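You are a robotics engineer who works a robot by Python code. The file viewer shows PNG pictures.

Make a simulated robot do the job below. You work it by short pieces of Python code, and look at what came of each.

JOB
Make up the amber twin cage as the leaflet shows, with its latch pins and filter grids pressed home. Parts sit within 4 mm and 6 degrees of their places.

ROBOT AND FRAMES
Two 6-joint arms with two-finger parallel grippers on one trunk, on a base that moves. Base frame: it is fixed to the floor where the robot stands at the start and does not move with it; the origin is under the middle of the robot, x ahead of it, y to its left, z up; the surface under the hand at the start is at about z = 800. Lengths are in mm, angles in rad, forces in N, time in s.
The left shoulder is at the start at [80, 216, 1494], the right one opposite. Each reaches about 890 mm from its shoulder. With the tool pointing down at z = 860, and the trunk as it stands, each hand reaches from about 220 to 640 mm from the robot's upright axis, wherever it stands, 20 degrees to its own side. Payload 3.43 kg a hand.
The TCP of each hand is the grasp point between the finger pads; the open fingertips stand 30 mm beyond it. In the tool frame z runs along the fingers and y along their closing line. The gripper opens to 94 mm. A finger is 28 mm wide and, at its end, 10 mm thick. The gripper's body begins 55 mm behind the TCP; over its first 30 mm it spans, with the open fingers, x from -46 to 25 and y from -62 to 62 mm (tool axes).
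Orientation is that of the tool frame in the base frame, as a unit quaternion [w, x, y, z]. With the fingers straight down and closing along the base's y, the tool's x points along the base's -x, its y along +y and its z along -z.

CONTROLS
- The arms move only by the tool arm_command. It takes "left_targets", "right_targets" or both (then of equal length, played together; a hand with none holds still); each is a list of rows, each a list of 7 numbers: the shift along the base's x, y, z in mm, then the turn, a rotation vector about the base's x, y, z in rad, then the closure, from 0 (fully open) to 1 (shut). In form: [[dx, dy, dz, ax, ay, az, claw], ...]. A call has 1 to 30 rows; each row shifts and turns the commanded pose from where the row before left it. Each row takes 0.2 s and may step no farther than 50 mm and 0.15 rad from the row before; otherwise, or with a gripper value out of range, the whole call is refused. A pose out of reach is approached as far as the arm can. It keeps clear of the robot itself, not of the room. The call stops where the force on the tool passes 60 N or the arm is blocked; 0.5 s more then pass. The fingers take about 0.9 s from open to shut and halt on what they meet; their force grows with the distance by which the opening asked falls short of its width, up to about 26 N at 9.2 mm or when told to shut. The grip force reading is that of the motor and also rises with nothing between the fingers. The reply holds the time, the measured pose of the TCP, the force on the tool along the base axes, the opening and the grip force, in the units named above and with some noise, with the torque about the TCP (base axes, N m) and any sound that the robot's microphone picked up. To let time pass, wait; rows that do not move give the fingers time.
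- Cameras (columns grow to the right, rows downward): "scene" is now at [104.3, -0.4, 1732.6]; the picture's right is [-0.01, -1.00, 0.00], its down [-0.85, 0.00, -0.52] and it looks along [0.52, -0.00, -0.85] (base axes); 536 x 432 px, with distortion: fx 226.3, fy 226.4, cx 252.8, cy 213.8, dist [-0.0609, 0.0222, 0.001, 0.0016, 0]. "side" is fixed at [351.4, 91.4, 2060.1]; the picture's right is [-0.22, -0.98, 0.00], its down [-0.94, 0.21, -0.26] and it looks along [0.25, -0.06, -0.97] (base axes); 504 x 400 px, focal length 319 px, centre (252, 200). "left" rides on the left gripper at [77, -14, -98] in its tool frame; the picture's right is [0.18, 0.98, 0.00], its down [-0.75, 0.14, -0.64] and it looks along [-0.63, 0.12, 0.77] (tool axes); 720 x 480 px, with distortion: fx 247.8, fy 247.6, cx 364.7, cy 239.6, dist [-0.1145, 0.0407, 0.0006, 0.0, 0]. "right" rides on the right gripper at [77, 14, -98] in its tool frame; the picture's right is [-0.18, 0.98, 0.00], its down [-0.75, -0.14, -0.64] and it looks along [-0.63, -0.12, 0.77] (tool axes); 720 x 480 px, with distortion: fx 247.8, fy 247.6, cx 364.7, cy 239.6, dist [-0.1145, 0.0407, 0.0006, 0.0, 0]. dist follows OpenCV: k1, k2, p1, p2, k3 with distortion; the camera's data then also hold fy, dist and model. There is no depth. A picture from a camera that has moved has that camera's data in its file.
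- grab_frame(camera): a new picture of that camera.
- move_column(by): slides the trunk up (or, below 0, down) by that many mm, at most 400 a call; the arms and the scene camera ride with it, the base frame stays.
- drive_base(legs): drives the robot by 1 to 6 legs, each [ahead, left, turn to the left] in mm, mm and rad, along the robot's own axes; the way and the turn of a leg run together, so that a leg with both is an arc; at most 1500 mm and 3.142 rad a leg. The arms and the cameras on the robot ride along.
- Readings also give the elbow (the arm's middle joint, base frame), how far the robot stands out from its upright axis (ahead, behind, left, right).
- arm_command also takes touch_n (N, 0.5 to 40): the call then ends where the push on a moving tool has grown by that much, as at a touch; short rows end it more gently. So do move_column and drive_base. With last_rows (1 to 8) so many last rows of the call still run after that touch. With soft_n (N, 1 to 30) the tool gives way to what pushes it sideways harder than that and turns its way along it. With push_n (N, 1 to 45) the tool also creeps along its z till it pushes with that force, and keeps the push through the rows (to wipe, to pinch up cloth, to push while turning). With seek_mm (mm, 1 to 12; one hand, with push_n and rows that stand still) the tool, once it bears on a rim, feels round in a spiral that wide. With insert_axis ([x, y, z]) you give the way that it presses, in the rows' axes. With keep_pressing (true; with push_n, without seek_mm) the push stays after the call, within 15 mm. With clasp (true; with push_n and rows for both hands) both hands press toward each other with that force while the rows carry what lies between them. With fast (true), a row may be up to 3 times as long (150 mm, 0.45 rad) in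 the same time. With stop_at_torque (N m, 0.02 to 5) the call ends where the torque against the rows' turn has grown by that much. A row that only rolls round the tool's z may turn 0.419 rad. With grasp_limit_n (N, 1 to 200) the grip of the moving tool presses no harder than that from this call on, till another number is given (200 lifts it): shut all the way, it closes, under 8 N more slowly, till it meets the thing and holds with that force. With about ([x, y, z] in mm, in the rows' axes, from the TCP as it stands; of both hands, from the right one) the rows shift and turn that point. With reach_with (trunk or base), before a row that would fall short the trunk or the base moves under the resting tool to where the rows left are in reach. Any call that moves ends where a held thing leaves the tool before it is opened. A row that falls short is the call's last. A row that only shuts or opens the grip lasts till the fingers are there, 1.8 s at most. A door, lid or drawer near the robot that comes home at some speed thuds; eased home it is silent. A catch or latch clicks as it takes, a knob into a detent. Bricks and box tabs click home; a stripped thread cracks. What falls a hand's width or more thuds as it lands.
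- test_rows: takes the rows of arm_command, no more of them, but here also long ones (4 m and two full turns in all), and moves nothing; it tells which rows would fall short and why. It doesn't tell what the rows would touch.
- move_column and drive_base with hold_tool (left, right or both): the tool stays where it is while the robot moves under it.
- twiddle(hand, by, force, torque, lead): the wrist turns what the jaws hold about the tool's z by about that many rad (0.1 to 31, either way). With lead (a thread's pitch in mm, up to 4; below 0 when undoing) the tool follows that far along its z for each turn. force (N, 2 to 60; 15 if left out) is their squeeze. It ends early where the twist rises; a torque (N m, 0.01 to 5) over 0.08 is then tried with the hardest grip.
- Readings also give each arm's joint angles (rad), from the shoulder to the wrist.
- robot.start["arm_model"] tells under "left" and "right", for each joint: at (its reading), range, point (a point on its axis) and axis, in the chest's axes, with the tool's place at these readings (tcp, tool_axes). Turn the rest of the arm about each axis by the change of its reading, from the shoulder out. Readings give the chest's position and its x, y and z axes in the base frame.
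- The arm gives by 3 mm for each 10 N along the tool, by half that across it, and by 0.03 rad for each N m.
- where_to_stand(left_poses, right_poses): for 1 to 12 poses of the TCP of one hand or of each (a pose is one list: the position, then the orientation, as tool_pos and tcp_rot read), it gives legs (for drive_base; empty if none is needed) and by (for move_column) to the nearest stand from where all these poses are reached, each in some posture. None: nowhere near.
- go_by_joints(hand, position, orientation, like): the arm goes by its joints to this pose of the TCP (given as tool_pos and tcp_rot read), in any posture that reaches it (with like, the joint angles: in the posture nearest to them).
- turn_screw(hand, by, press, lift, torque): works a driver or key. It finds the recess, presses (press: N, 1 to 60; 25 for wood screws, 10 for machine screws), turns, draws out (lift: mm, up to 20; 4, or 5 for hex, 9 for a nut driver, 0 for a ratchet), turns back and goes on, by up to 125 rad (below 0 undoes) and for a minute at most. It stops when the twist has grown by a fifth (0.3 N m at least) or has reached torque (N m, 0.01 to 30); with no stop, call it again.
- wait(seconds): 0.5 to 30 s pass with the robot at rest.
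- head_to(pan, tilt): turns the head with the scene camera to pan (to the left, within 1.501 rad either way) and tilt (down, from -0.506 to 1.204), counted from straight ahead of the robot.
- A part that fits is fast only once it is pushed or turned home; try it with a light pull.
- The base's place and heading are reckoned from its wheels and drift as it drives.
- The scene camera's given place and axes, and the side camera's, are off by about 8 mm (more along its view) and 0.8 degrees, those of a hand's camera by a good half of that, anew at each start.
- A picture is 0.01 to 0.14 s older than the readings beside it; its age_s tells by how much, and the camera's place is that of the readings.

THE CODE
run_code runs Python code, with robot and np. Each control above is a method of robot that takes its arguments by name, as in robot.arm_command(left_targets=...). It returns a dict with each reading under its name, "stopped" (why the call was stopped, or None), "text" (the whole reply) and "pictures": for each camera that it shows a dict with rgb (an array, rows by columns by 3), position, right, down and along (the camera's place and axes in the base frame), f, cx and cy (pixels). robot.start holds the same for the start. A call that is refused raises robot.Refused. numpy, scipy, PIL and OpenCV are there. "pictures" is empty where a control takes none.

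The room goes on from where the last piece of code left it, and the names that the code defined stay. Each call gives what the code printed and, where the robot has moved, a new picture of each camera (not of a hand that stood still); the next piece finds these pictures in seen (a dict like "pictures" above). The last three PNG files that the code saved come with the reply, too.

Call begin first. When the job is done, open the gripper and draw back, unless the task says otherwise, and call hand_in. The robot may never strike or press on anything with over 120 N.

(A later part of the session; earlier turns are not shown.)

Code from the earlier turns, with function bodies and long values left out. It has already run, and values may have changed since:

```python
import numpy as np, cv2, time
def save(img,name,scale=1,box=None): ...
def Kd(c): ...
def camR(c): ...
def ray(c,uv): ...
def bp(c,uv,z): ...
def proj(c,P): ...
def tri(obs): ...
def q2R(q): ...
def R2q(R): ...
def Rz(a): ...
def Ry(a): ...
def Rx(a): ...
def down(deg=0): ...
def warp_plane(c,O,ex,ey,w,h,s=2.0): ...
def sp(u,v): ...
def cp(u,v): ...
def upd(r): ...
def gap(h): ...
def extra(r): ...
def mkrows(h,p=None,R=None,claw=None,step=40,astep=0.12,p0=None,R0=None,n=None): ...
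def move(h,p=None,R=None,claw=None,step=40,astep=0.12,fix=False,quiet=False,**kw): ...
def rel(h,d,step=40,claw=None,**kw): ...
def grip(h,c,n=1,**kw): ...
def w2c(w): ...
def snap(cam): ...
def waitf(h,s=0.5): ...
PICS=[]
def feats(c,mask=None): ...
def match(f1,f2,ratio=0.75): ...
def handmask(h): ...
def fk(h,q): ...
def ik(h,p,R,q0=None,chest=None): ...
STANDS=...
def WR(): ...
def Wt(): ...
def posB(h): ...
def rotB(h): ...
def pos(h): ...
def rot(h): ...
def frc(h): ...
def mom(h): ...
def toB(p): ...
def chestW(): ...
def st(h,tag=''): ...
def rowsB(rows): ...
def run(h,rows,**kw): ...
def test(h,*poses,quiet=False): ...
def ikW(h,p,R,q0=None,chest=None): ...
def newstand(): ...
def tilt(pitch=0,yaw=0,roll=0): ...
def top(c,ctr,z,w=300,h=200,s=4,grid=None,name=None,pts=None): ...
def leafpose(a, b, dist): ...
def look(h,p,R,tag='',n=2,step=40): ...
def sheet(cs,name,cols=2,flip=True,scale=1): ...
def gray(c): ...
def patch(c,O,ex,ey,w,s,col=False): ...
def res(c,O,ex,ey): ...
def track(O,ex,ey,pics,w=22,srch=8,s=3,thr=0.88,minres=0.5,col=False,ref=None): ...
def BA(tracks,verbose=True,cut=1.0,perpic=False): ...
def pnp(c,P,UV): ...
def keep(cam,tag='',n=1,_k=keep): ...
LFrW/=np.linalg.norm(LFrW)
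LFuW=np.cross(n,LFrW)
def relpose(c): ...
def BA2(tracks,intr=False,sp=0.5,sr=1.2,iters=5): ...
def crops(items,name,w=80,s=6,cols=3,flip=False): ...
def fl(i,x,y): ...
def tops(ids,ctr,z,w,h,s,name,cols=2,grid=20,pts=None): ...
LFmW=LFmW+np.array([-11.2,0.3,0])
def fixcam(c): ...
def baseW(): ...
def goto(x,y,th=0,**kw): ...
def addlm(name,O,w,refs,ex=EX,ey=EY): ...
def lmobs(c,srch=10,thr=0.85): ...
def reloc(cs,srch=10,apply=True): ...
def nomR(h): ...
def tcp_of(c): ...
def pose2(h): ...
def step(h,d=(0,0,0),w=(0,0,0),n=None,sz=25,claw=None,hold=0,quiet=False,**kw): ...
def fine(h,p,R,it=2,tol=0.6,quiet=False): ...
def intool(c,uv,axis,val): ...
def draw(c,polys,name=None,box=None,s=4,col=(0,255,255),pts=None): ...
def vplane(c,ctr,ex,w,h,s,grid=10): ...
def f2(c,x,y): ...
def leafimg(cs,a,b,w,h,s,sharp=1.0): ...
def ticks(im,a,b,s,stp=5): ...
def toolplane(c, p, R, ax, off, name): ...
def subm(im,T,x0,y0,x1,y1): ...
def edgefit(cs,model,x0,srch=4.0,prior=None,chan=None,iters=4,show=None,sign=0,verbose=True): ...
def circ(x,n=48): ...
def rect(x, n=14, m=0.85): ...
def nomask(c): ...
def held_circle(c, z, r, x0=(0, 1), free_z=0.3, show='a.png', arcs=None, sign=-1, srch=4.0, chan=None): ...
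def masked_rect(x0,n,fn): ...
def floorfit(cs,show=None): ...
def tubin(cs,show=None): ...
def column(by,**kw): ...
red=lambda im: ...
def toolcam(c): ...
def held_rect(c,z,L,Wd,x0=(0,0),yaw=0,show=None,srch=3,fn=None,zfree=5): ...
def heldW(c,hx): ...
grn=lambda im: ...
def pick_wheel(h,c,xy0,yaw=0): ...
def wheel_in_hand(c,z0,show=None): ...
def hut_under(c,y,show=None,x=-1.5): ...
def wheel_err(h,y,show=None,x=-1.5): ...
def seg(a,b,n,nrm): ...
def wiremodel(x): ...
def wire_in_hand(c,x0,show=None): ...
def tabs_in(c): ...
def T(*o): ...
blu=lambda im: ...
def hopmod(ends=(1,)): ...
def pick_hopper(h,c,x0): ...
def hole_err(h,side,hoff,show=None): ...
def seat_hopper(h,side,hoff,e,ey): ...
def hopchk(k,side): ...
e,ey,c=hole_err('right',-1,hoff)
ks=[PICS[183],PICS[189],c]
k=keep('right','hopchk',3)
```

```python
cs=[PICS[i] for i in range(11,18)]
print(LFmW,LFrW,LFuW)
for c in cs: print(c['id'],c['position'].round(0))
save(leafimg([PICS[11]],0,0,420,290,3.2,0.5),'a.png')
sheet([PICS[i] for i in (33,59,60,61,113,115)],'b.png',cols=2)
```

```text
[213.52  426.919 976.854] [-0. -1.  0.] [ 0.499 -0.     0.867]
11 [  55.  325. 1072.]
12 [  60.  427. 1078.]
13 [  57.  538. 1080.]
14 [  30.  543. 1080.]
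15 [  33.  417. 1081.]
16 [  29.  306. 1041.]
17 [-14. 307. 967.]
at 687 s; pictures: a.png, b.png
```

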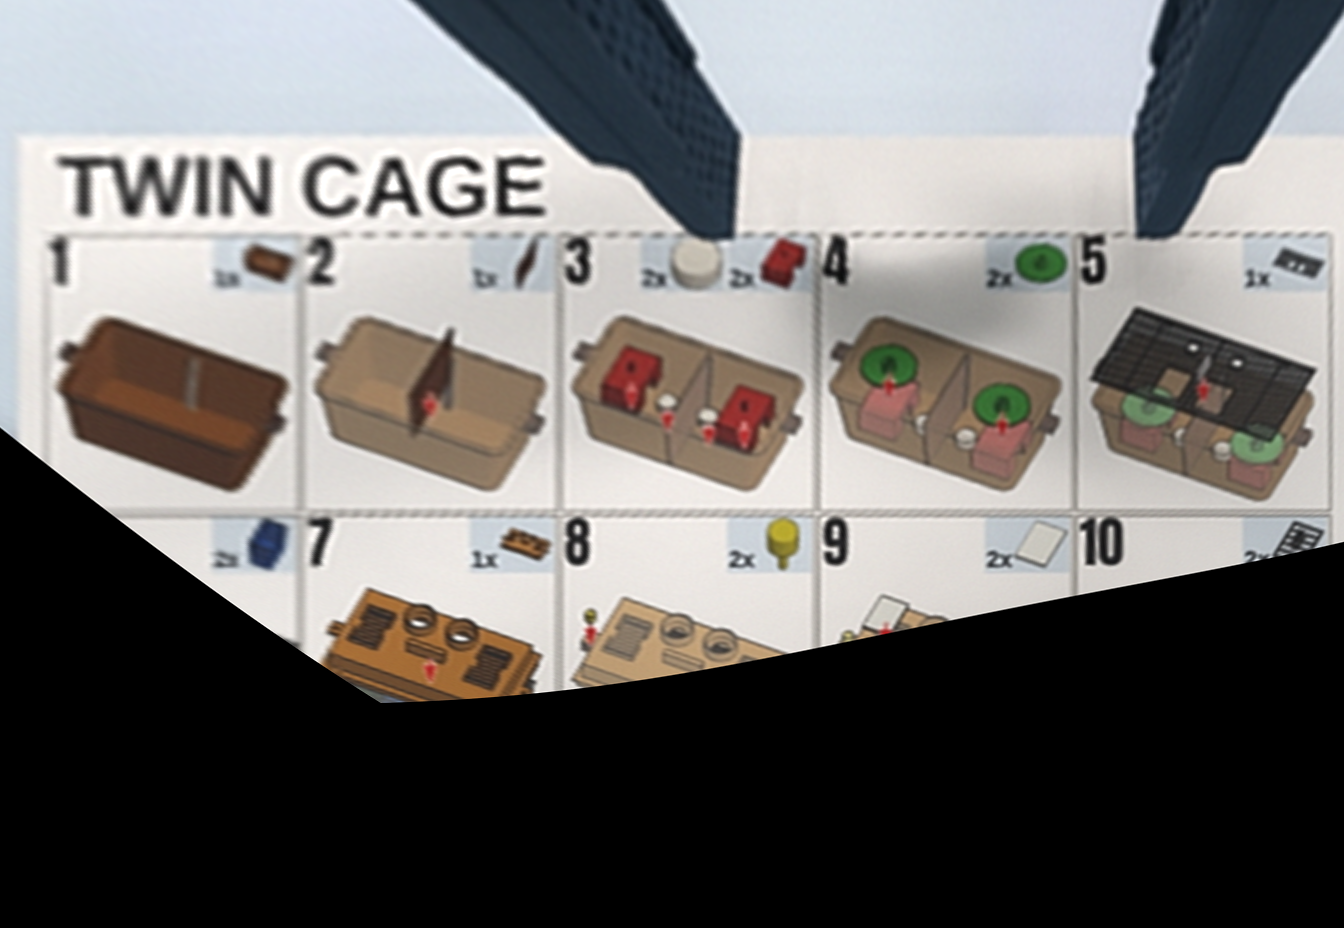

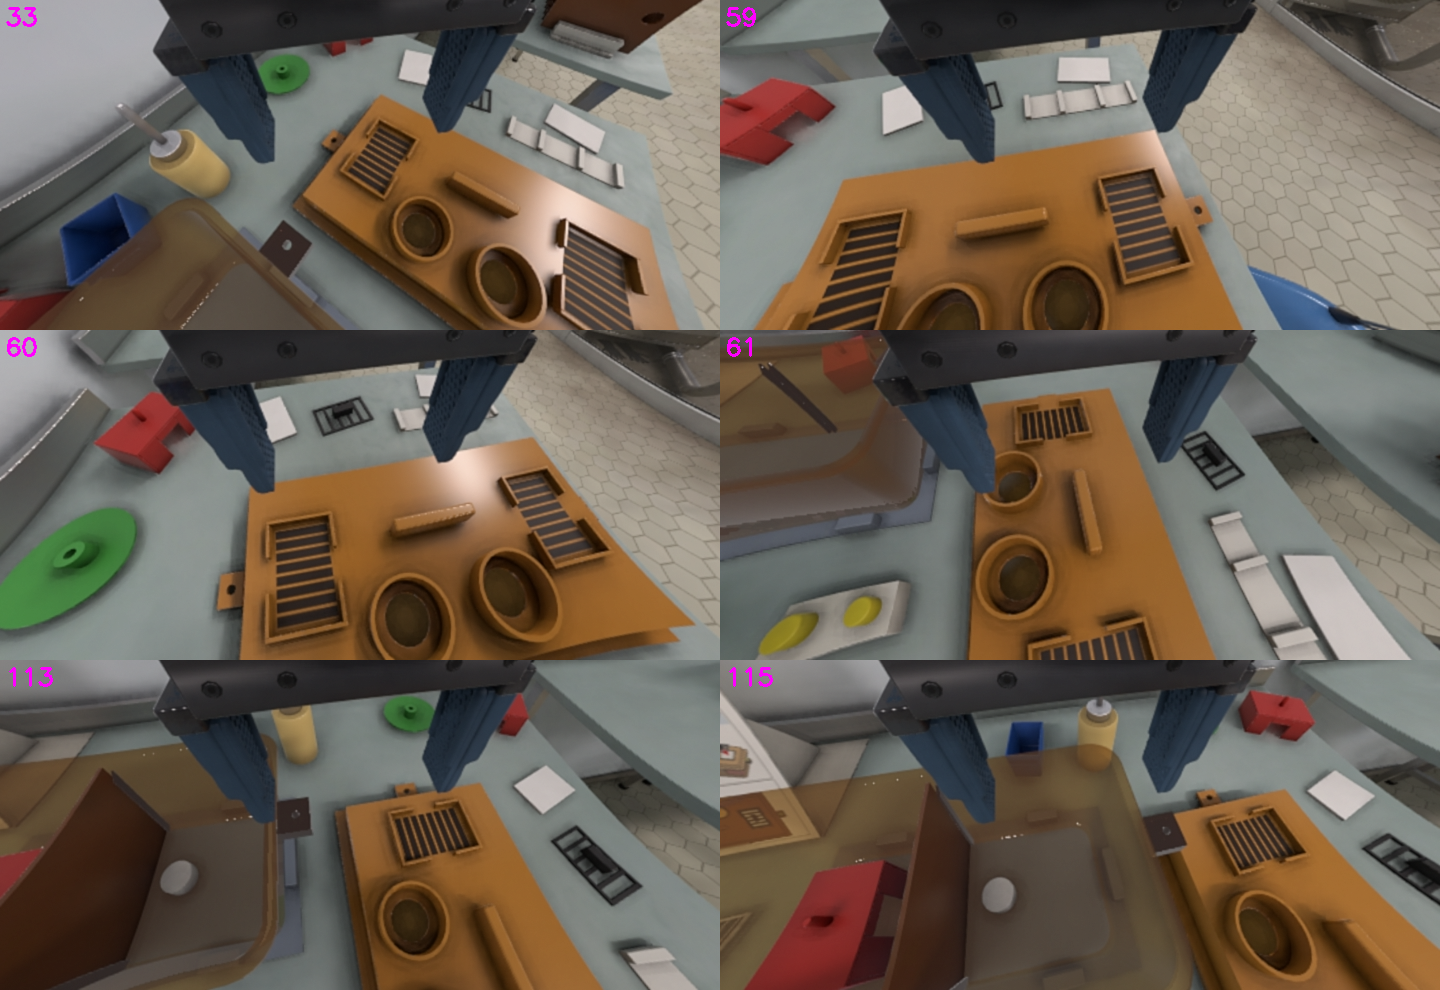

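```python
save(leafimg([PICS[15]],0,-70,400,170,3.6,0.6),'a.png')
save(np.vstack([leafimg([PICS[16]],120,-50,170,85,8,0.8),leafimg([PICS[17]],100,-130,170,85,8,0.8)]),'b.png')
save(leafimg([PICS[14]],-110,-110,190,130,7,0.8),'c.png')
```

```text
at 687 s; pictures: a.png, b.png, c.png
```

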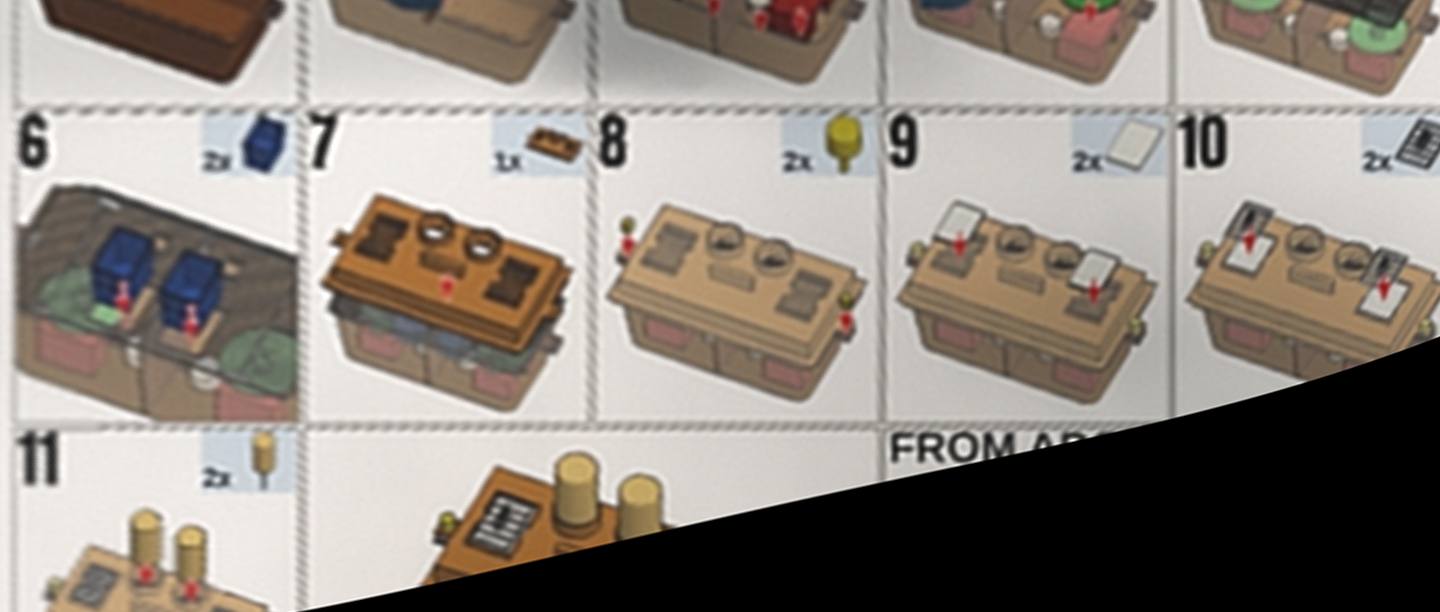

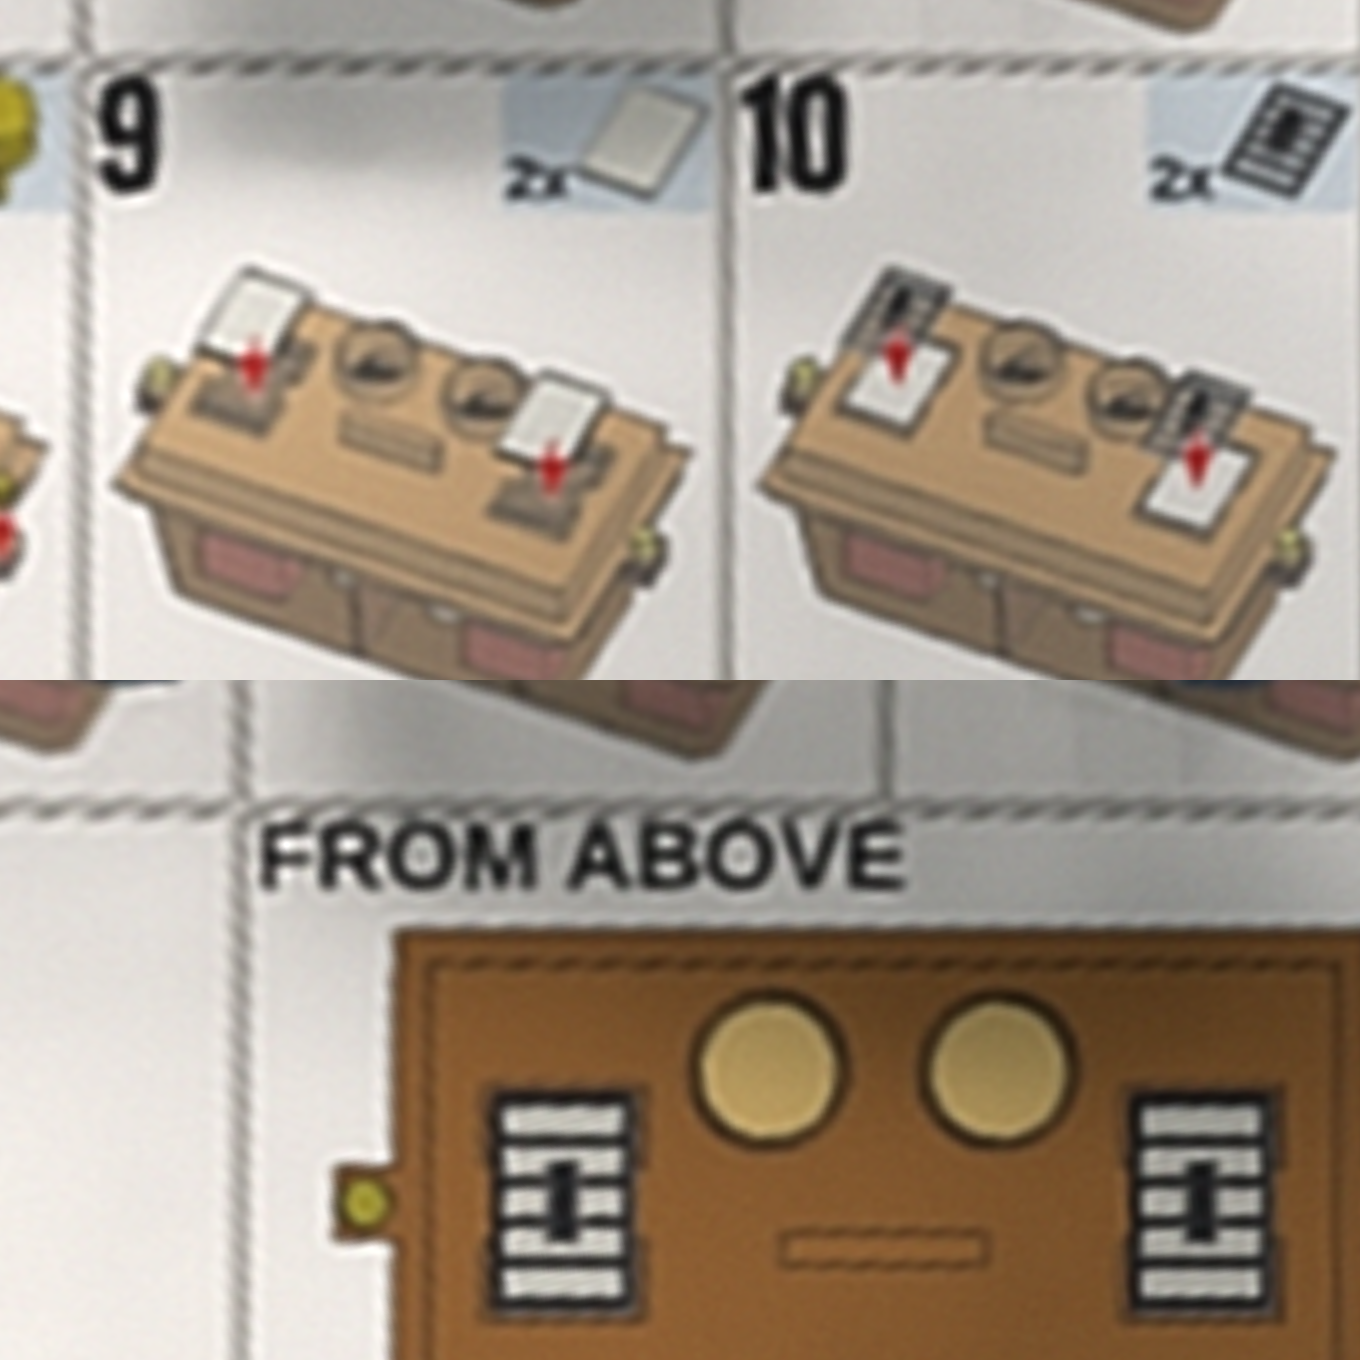

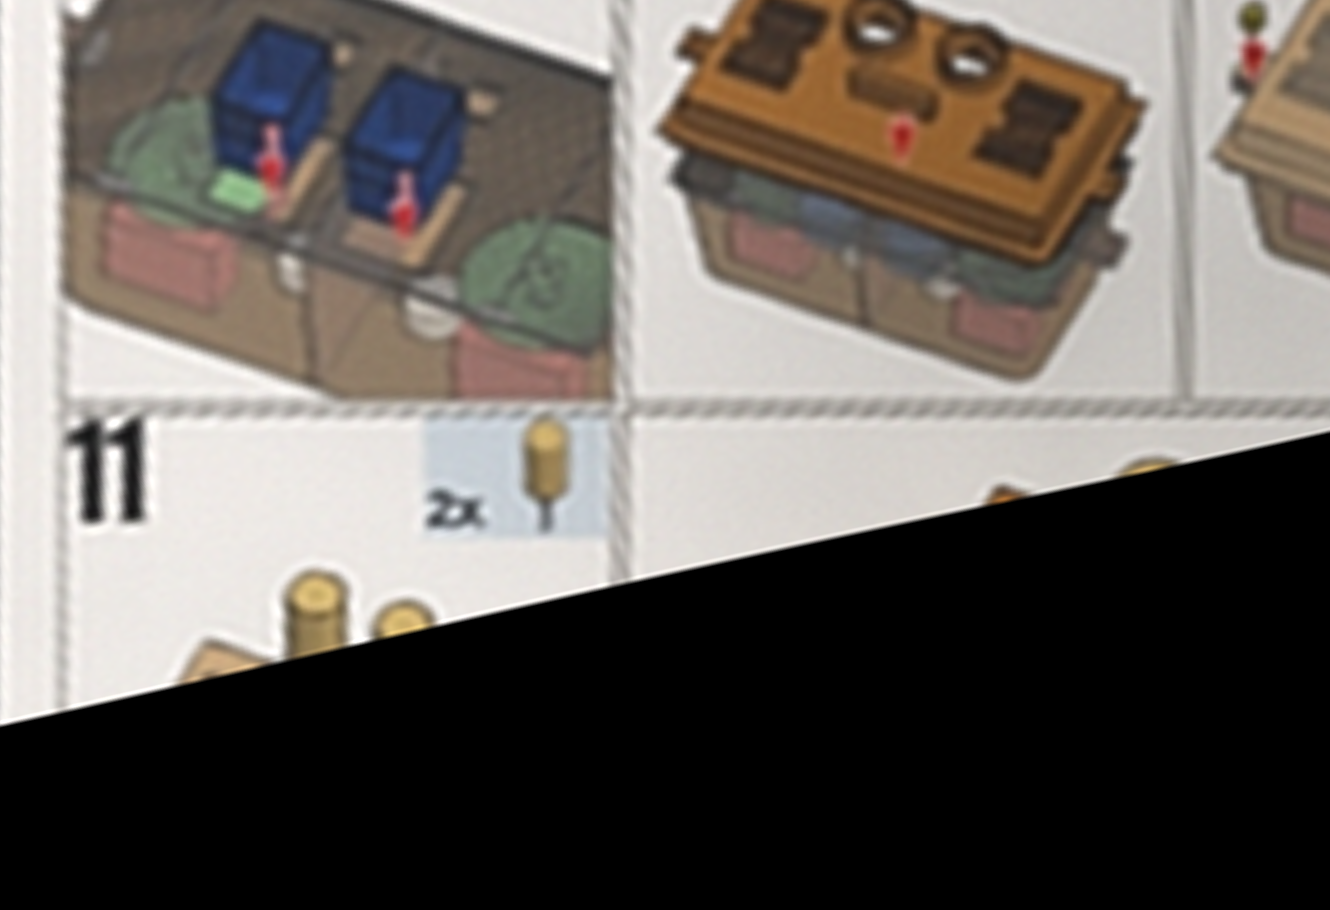

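```python
grip('right',0)
LP=[]
for p,R in [((-90,-200,1030),tilt(10,-20)),((-130,-355,1020),tilt(0,0)),((0,-355,1000),tilt(0,0)),((-130,-355,960),tilt(0,0)),((-130,-355,1000),tilt(0,-45)),((-130,-385,1000),tilt(0,-90))]:
    k=look('right',p,R,'lid')
    if k is not None: LP.append(k)
print([k['id'] for k in LP])
sheet(LP,'a.png',cols=2)
```

```text
grip right pos [ -47.3  -42.5 1023.3] yaw 0.2 z [-0.002 -0.002 -1.   ] F [ 0.4  0.2 -0.2] M [-0.   -0.02 -0.04] gap 93.9 grip 0.0 stop: None t 688.2
[191, 192, 193, 194, 195, 196]
at 700 s; pictures: scene, right, side, a.png
```

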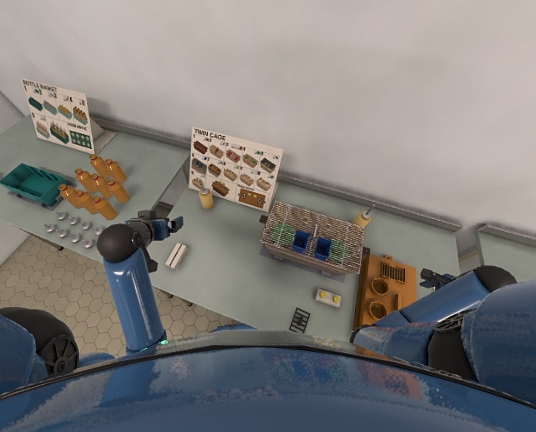

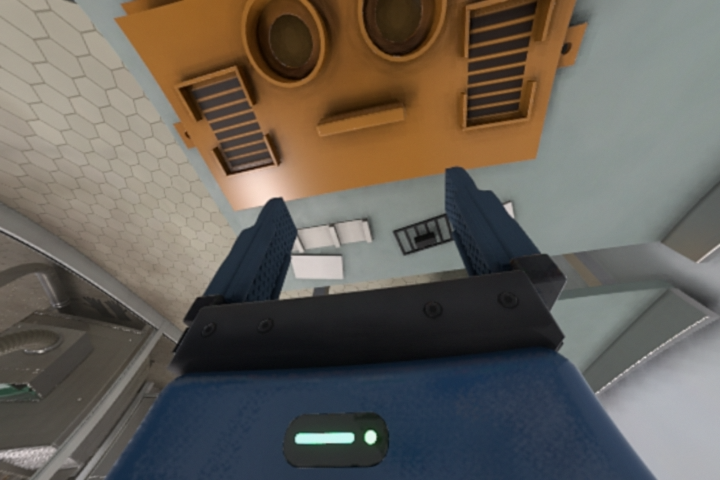

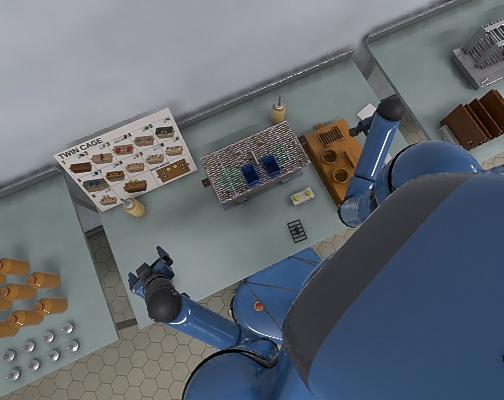

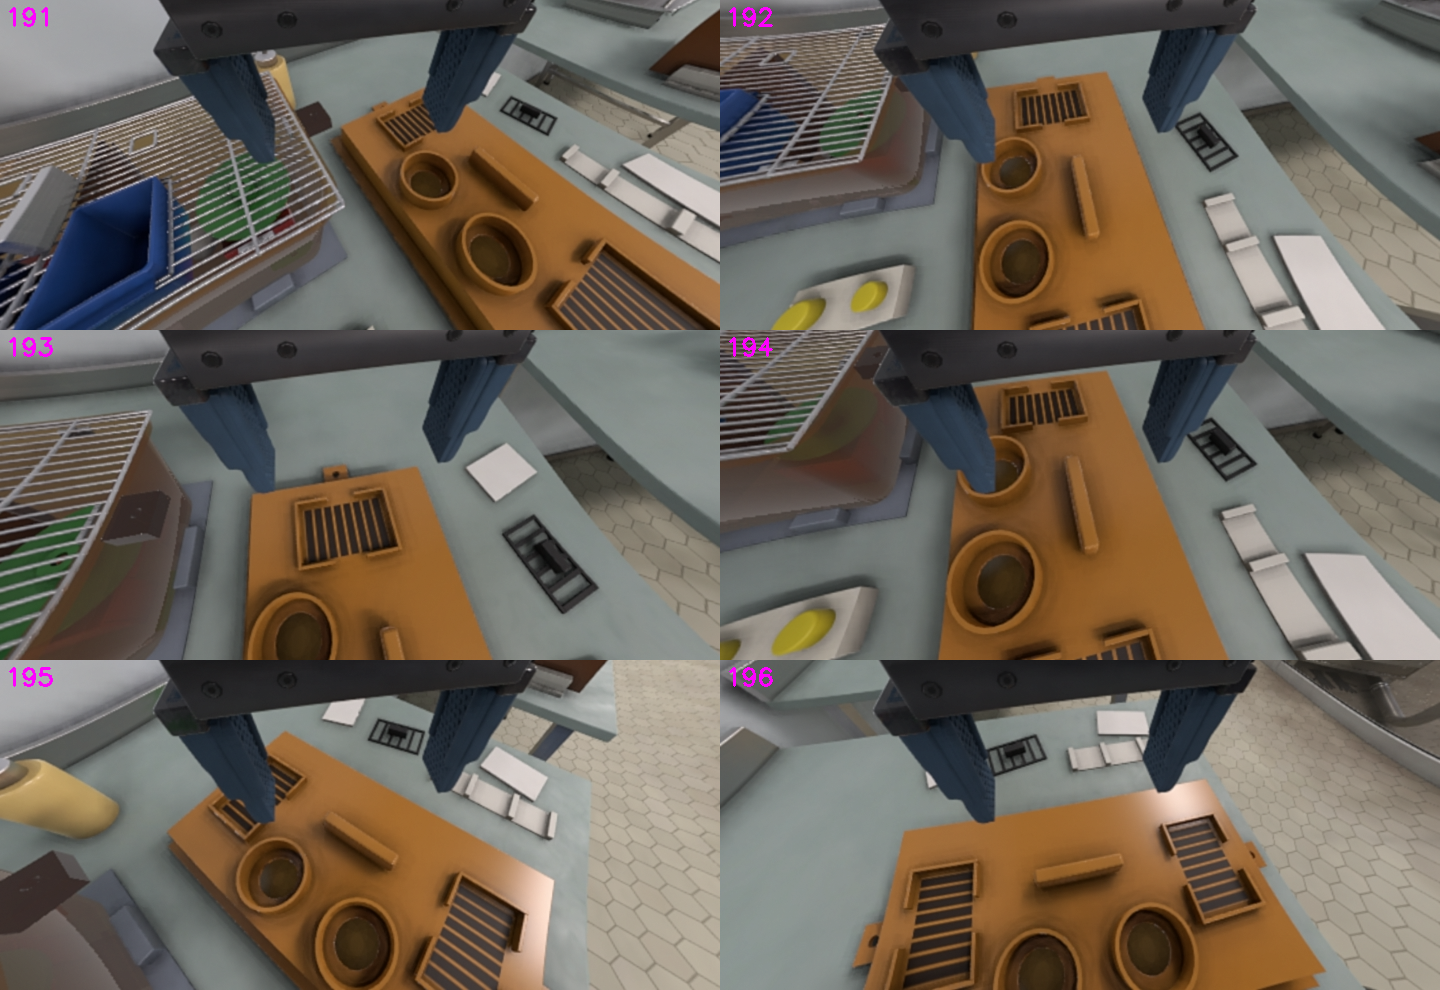

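```python
crops([(PICS[196],(536,157)),(PICS[196],(232,210)),(PICS[196],(114,20)),(PICS[193],(301,192)),(PICS[193],(468,166)),(PICS[195],(166,112)),(PICS[195],(433,258)),(PICS[195],(550,156)),(PICS[192],(333,257))],'a.png',w=60,s=7,cols=3)
```

```text
at 700 s; pictures: a.png
```

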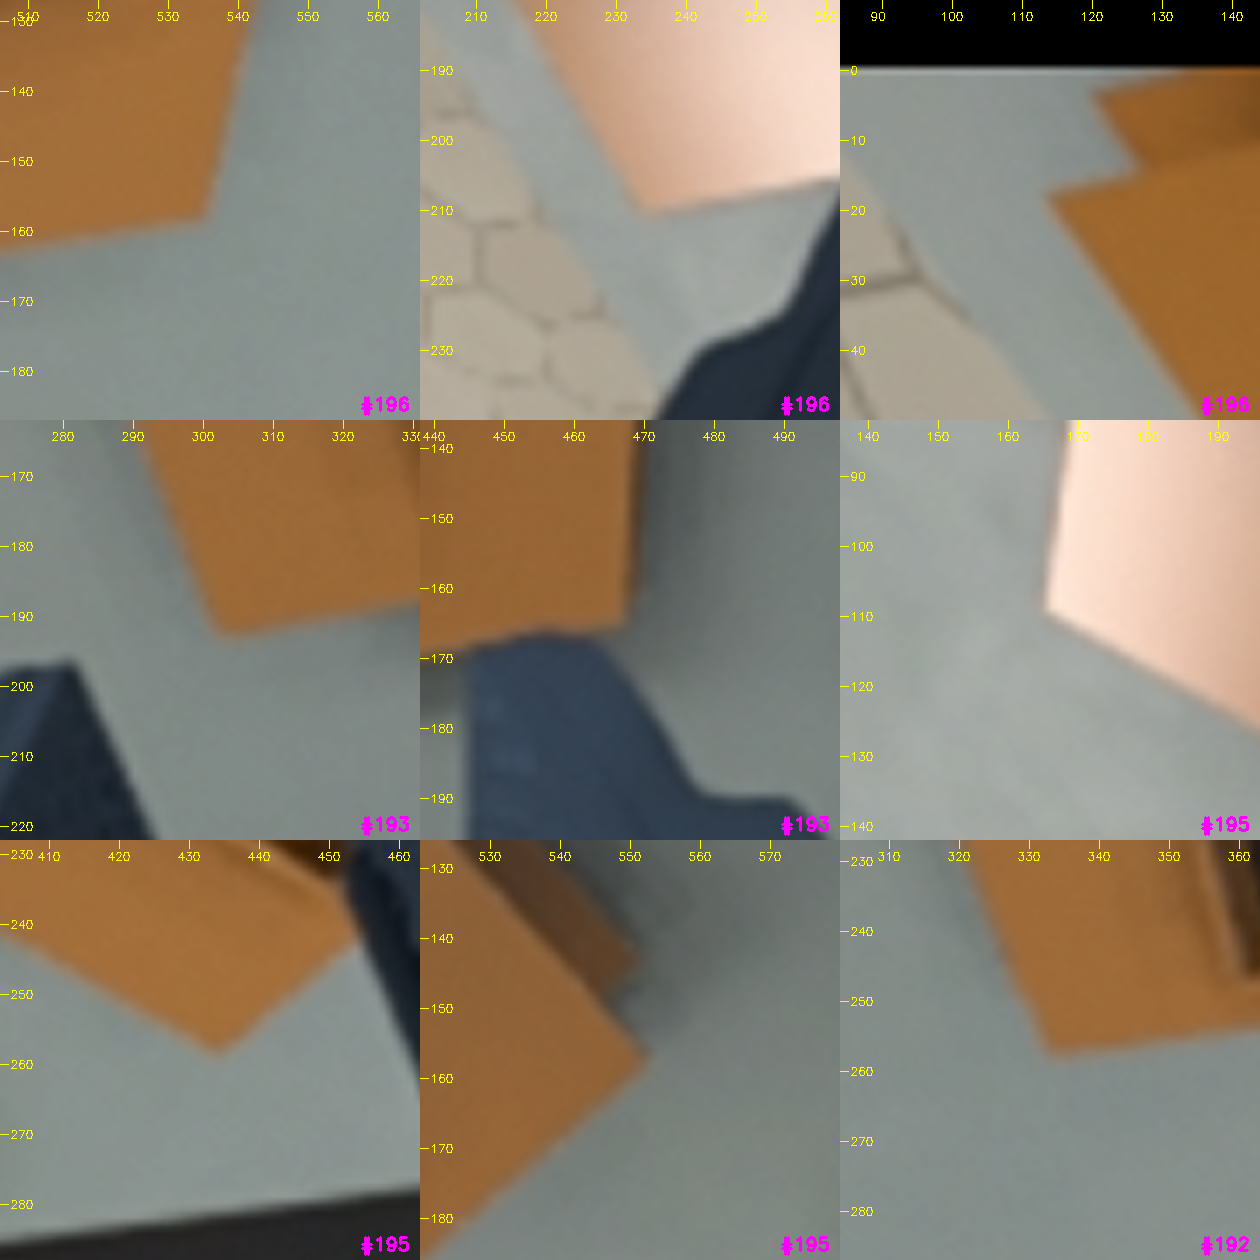

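```python
A=T((196,535.6,158.2),(193,302.3,193),(195,434.3,258.8),(192,332.6,258.1))
B=T((196,233.8,210.7),(195,165.2,109.2))
C=T((193,467.3,165.3),(195,553,157.7))
print(bp(PICS[196],(113,17.8),A[2]))
ctr=(B+C)/2
LID=edgefit([PICS[i] for i in (192,193,194,195,196)],lambda x:rect(x,n=24,m=0.9),[ctr[0],ctr[1],A[2],np.degrees(np.arctan2(*(A-B)[1::-1])),np.linalg.norm(A-B),np.linalg.norm(A-C)],srch=3,chan=red,sign=-1)
tops([192,193,195,196],LID[:2],LID[2],260,480,1.9,'a.png',cols=4,grid=20)
```

```text
[  46.  -436.9  847.3] [1.19, 1.23, 0.19, 0.88]
[-309.6 -438.   846.9] [0.15, 0.15]
[  43.6 -251.2  850.1] [0.13, 0.13]
[-309.465 -251.889  847.287]
fit [-132.17 -344.14  847.51    0.06  354.6   186.53] n 203 med 0.24 inl 0.74
at 700 s; pictures: a.png
```

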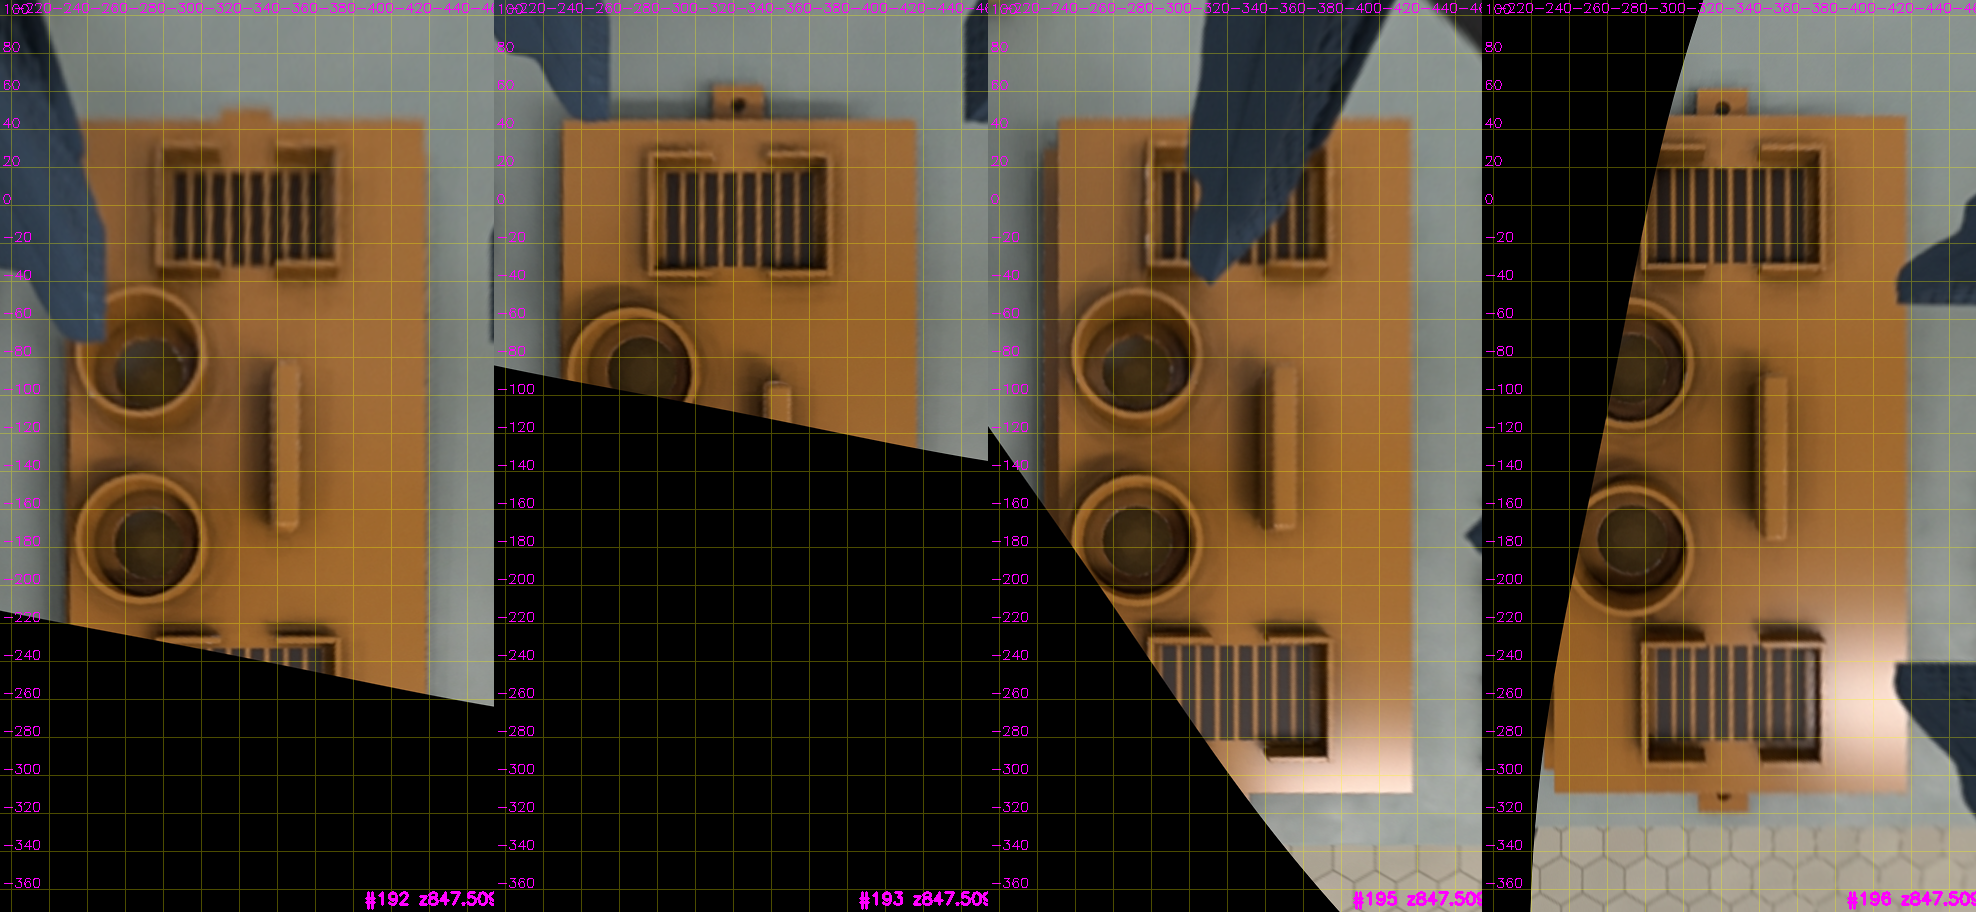

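```python
crops([(PICS[194],(358,155)),(PICS[196],(360,118)),(PICS[195],(358,150)),(PICS[191],(215,150)),(PICS[193],(385,170)),(PICS[196],(570,50))],'a.png',w=110,s=5,cols=3)
for nm,x0 in [('colA',[-86,-292,865,31]),('colB',[-177,-292,865,31])]:
    x=edgefit([PICS[i] for i in (191,192,193,194,195,196)],circ,x0,srch=3,chan=None,sign=-1)
save(np.hstack([vplane(PICS[191],(-130,-237,835),(1,0,0),420,90,3)]),'b.png')
```

```text
fit [ -87.01 -291.89  869.54   31.55] n 198 med 0.29 inl 0.78
fit [-176.83 -292.14  868.95   31.64] n 206 med 0.39 inl 0.59
at 700 s; pictures: a.png, b.png
```

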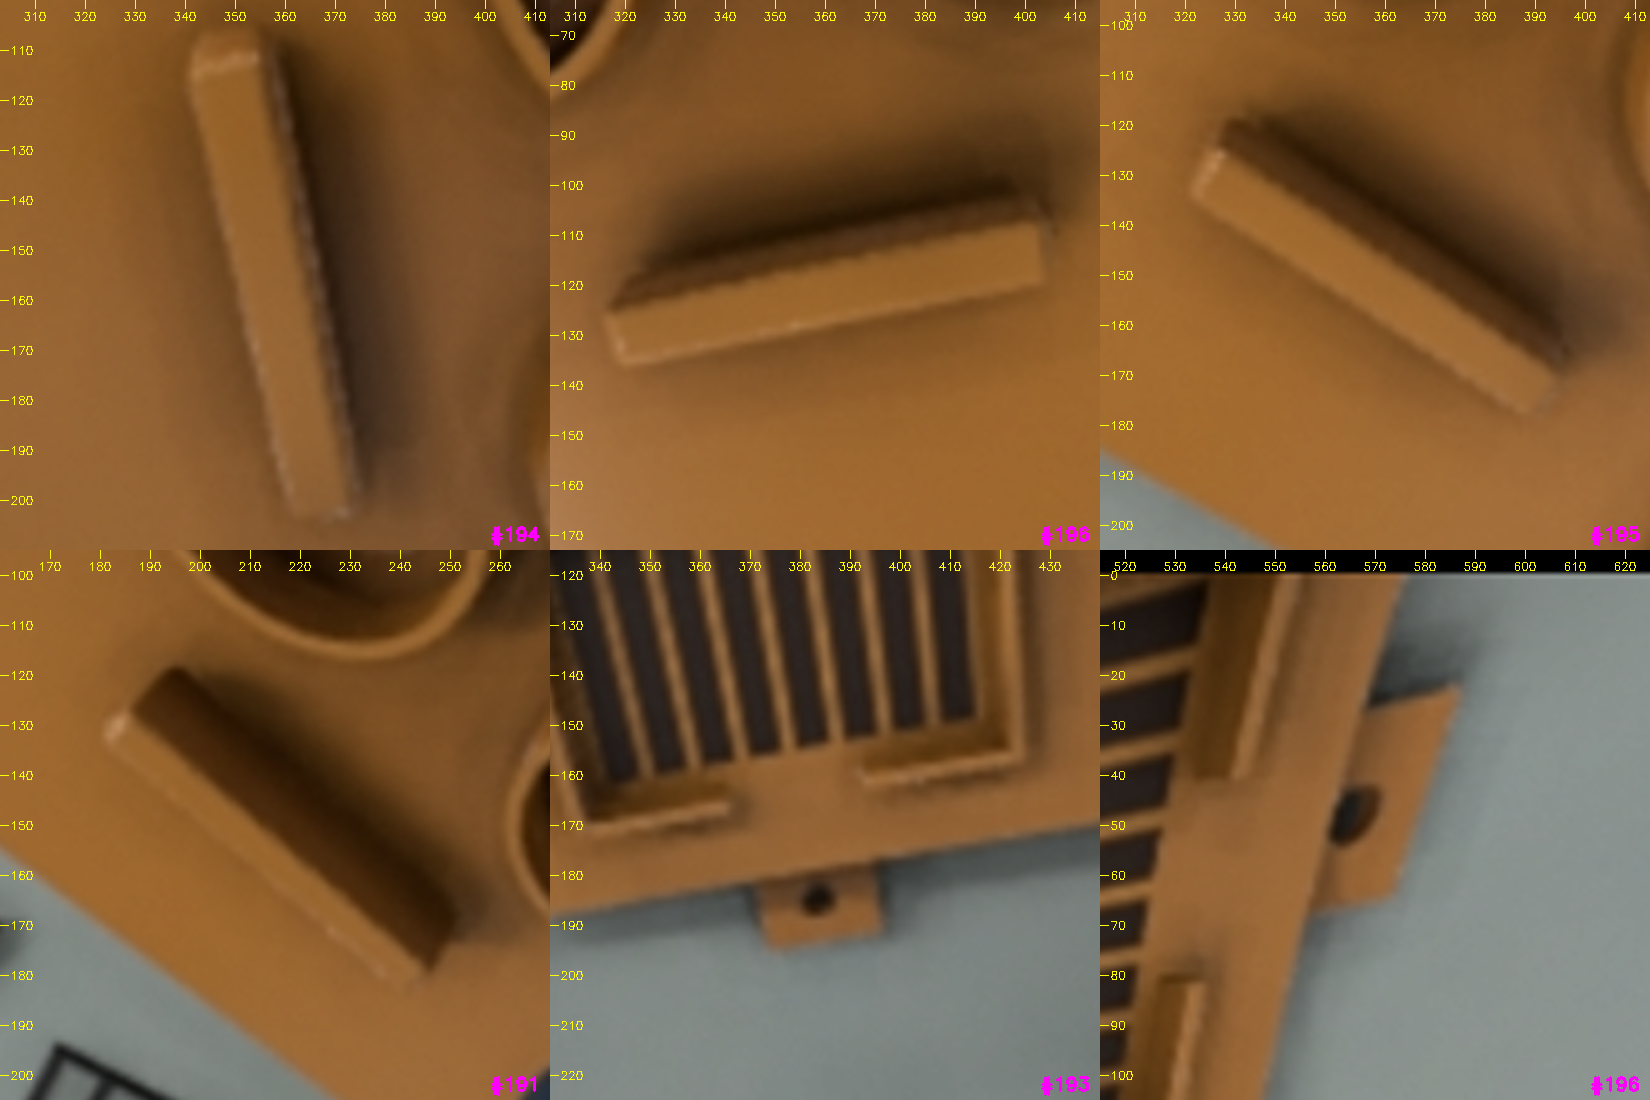

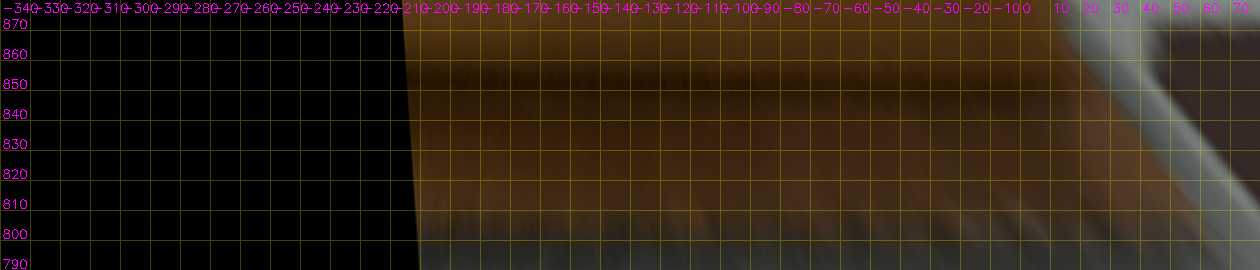

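```python
print('handle'); 
T((196,318,126),(195,327,125),(191,186,127),(194,354,111))
T((196,319.5,136),(195,321.5,134),(194,342,114))
T((196,403,107),(195,394,170),(191,246,179),(194,371,203))
print('tab');T((193,383.7,185),(196,566,48.5));T((193,397,191.5),(196,587.5,22));T((193,374,195.5),(196,574,65))
print('skirt corner');T((195,551.3,143),(191,388.5,187)) if False else None
print(bp(PICS[196],(120,3.2),812),bp(PICS[196],(120,3.2),817),bp(PICS[195],(551.3,143),812),bp(PICS[195],(551.3,143),817))
k1=look('right',(-250,-330,980),tilt(20,-60),'lidside')
k2=look('right',(-290,-345,930),tilt(15,0),'lidside')
sheet([k for k in (k1,k2) if k is not None],'a.png',cols=1,scale=2)
```

```text
handle
[-170.  -358.9  867.8] [1.27, 0.53, 0.94, 1.1]
[-170.1 -367.7  869.3] [0.65, 0.33, 0.89]
[ -92.4 -358.9  868.5] [0.53, 1.16, 0.22, 1.22]
tab
[  59.4 -342.6  834.7] [0.2, 0.2]
[  72.3 -328.3  831.6] [0.13, 0.13]
[  71.  -356.4  834.7] [0.15, 0.15]
skirt corner
[-322.159 -237.579  812.   ] [-318.548 -238.837  817.   ] [  58.019 -236.889  812.   ] [  53.935 -237.808  817.   ]
skip (-250, -330, 980)
skip (-290, -345, 930)
Traceback (most recent call last):
  File "code110", line 10, in <module>
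    sheet([k for k in (k1,k2) if k is not None],'a.png',cols=1,scale=2)
    ~~~~~^^^^^^^^^^^^^^^^^^^^^^^^^^^^^^^^^^^^^^^^^^^^^^^^^^^^^^^^^^^^^^
  File "code13", line 14, in sheet
    save(np.vstack([np.hstack(ims[i:i+cols]) for i in range(0,len(ims),cols)]),name,scale)
         ~~~~~~~~~^^^^^^^^^^^^^^^^^^^^^^^^^^^^^^^^^^^^^^^^^^^^^^^^^^^^^^^^^^^^
ValueError: need at least one array to concatenate
at 700 s; pictures: scene, side
```

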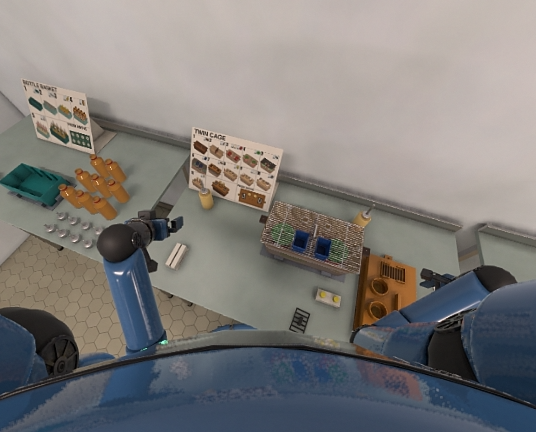

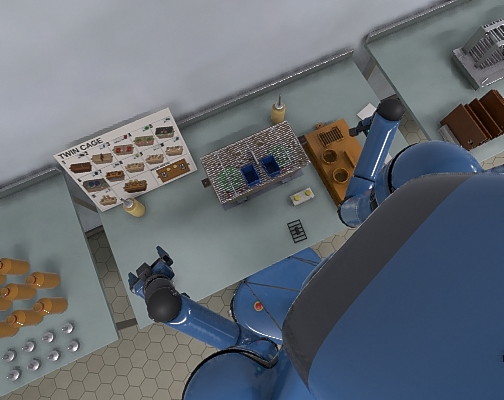

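```python
print(baseW())
def zmax(h,xy,R,d=(0,0),lo=950,hi=1200):
    xy=np.array(xy,float)-d
    if not test(h,((*xy,lo),R),quiet=True): return None
    while hi-lo>6:
        m=(lo+hi)/2
        if test(h,((*xy,m),R),quiet=True): lo=m
        else: hi=m
    return round(lo)
b=np.array(baseW()[:2])
for B in [(-680,100),(-720,140),(-740,100),(-760,100),(-780,60)]:
    d=np.array(B)-b
    print(B,[zmax('right',xy,tilt(0,yw),d,lo=1000) for xy,yw in [((-131,-363),0),((-100,-300),-45),((-70,-180),-90),((-19,0),-90)]])
```

```text
(np.float64(-542.048007272915), np.float64(56.91449451412109), np.float64(0.34712867244003687))
(-680, 100) [1075, 1075, 1066, 1072]
(-720, 140) [1112, 1106, 1088, 1091]
(-740, 100) [1106, 1103, 1094, 1094]
(-760, 100) [1116, 1112, 1103, 1100]
(-780, 60) [1112, 1116, 1106, 1106]
at 700 s; pictures: scene, side
```

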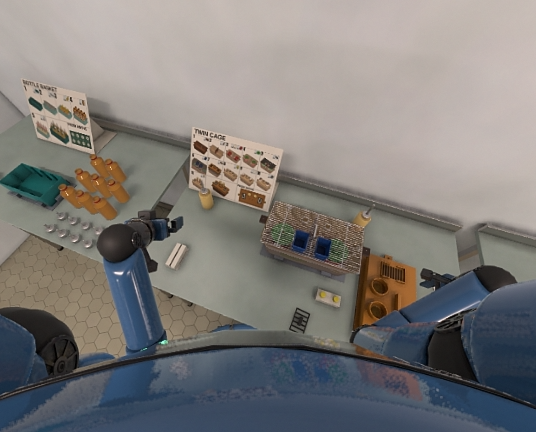

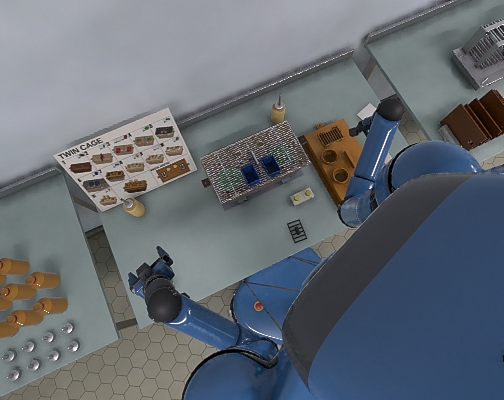

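```python
print(STANDS[0] if not isinstance(STANDS,dict) else list(STANDS.items())[0])
r=robot.wait(seconds=0.5);upd(r);print(r['text'][:1800])
ims=[]
for pan in (1.5,-1.5):
    r=robot.head_to(pan=pan,tilt=1.0);ims.append(robot.grab_frame(camera='scene')['pictures']['scene']['rgb'])
upd(robot.head_to(pan=0,tilt=1.02))
save(np.hstack(ims),'a.png')
```

```text
(array([[ 0.974,  0.226,  0.   ],
       [-0.226,  0.974, -0.   ],
       [-0.   ,  0.   ,  1.   ]]), array([-773.172,  189.423,    0.   ]))
clock: 701.0
left_tool_pos: [461.6, 369.8, 1150.6]
left_tcp_rot: [0.329, -0.272, 0.899, 0.099]
left_contact_force: [-0.2, 0.1, 0.9]
left_mean force: [-0.14, 0.02, -0.09]
left_moment: [-0.04, 0.0, 0.01]
left_finger_gap: 93.9
left_grasp_force: 0.0
left_joint angles: [0.213, -0.253, 0.0, 2.539, 0.134, -1.595, -0.154]
left_elbow: [164.7, 109.2, 1128.5]
right_tool_pos: [754.9, -412.5, 999.7]
right_tcp_rot: [-0.004, 0.624, 0.782, 0.0]
right_contact_force: [-0.2, -0.4, -0.1]
right_mean force: [0.29, -0.08, -0.09]
right_moment: [0.02, -0.04, 0.0]
right_finger_gap: 93.9
right_grasp_force: 0.1
right_joint angles: [1.141, 0.079, 0.0, 1.85, 0.002, -1.934, 0.784]
right_elbow: [495.0, -248.5, 1129.7]
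trunk travel left (down, up): [-819.0, 21.0]
robot x, y, heading: [253.6, -76.2, 0.576]
stands out: [447.0, 380.0, 348.0, 608.0]
chest position: [254.9, -76.7, 1487.1]
chest axes: [[0.8377, 0.5461, -0.0001], [-0.5461, 0.8377, 0.0], [0.0001, 0.0, 1.0]]
head pan, tilt: [-0.005, 1.021]
at 708 s; pictures: scene, side, a.png
```

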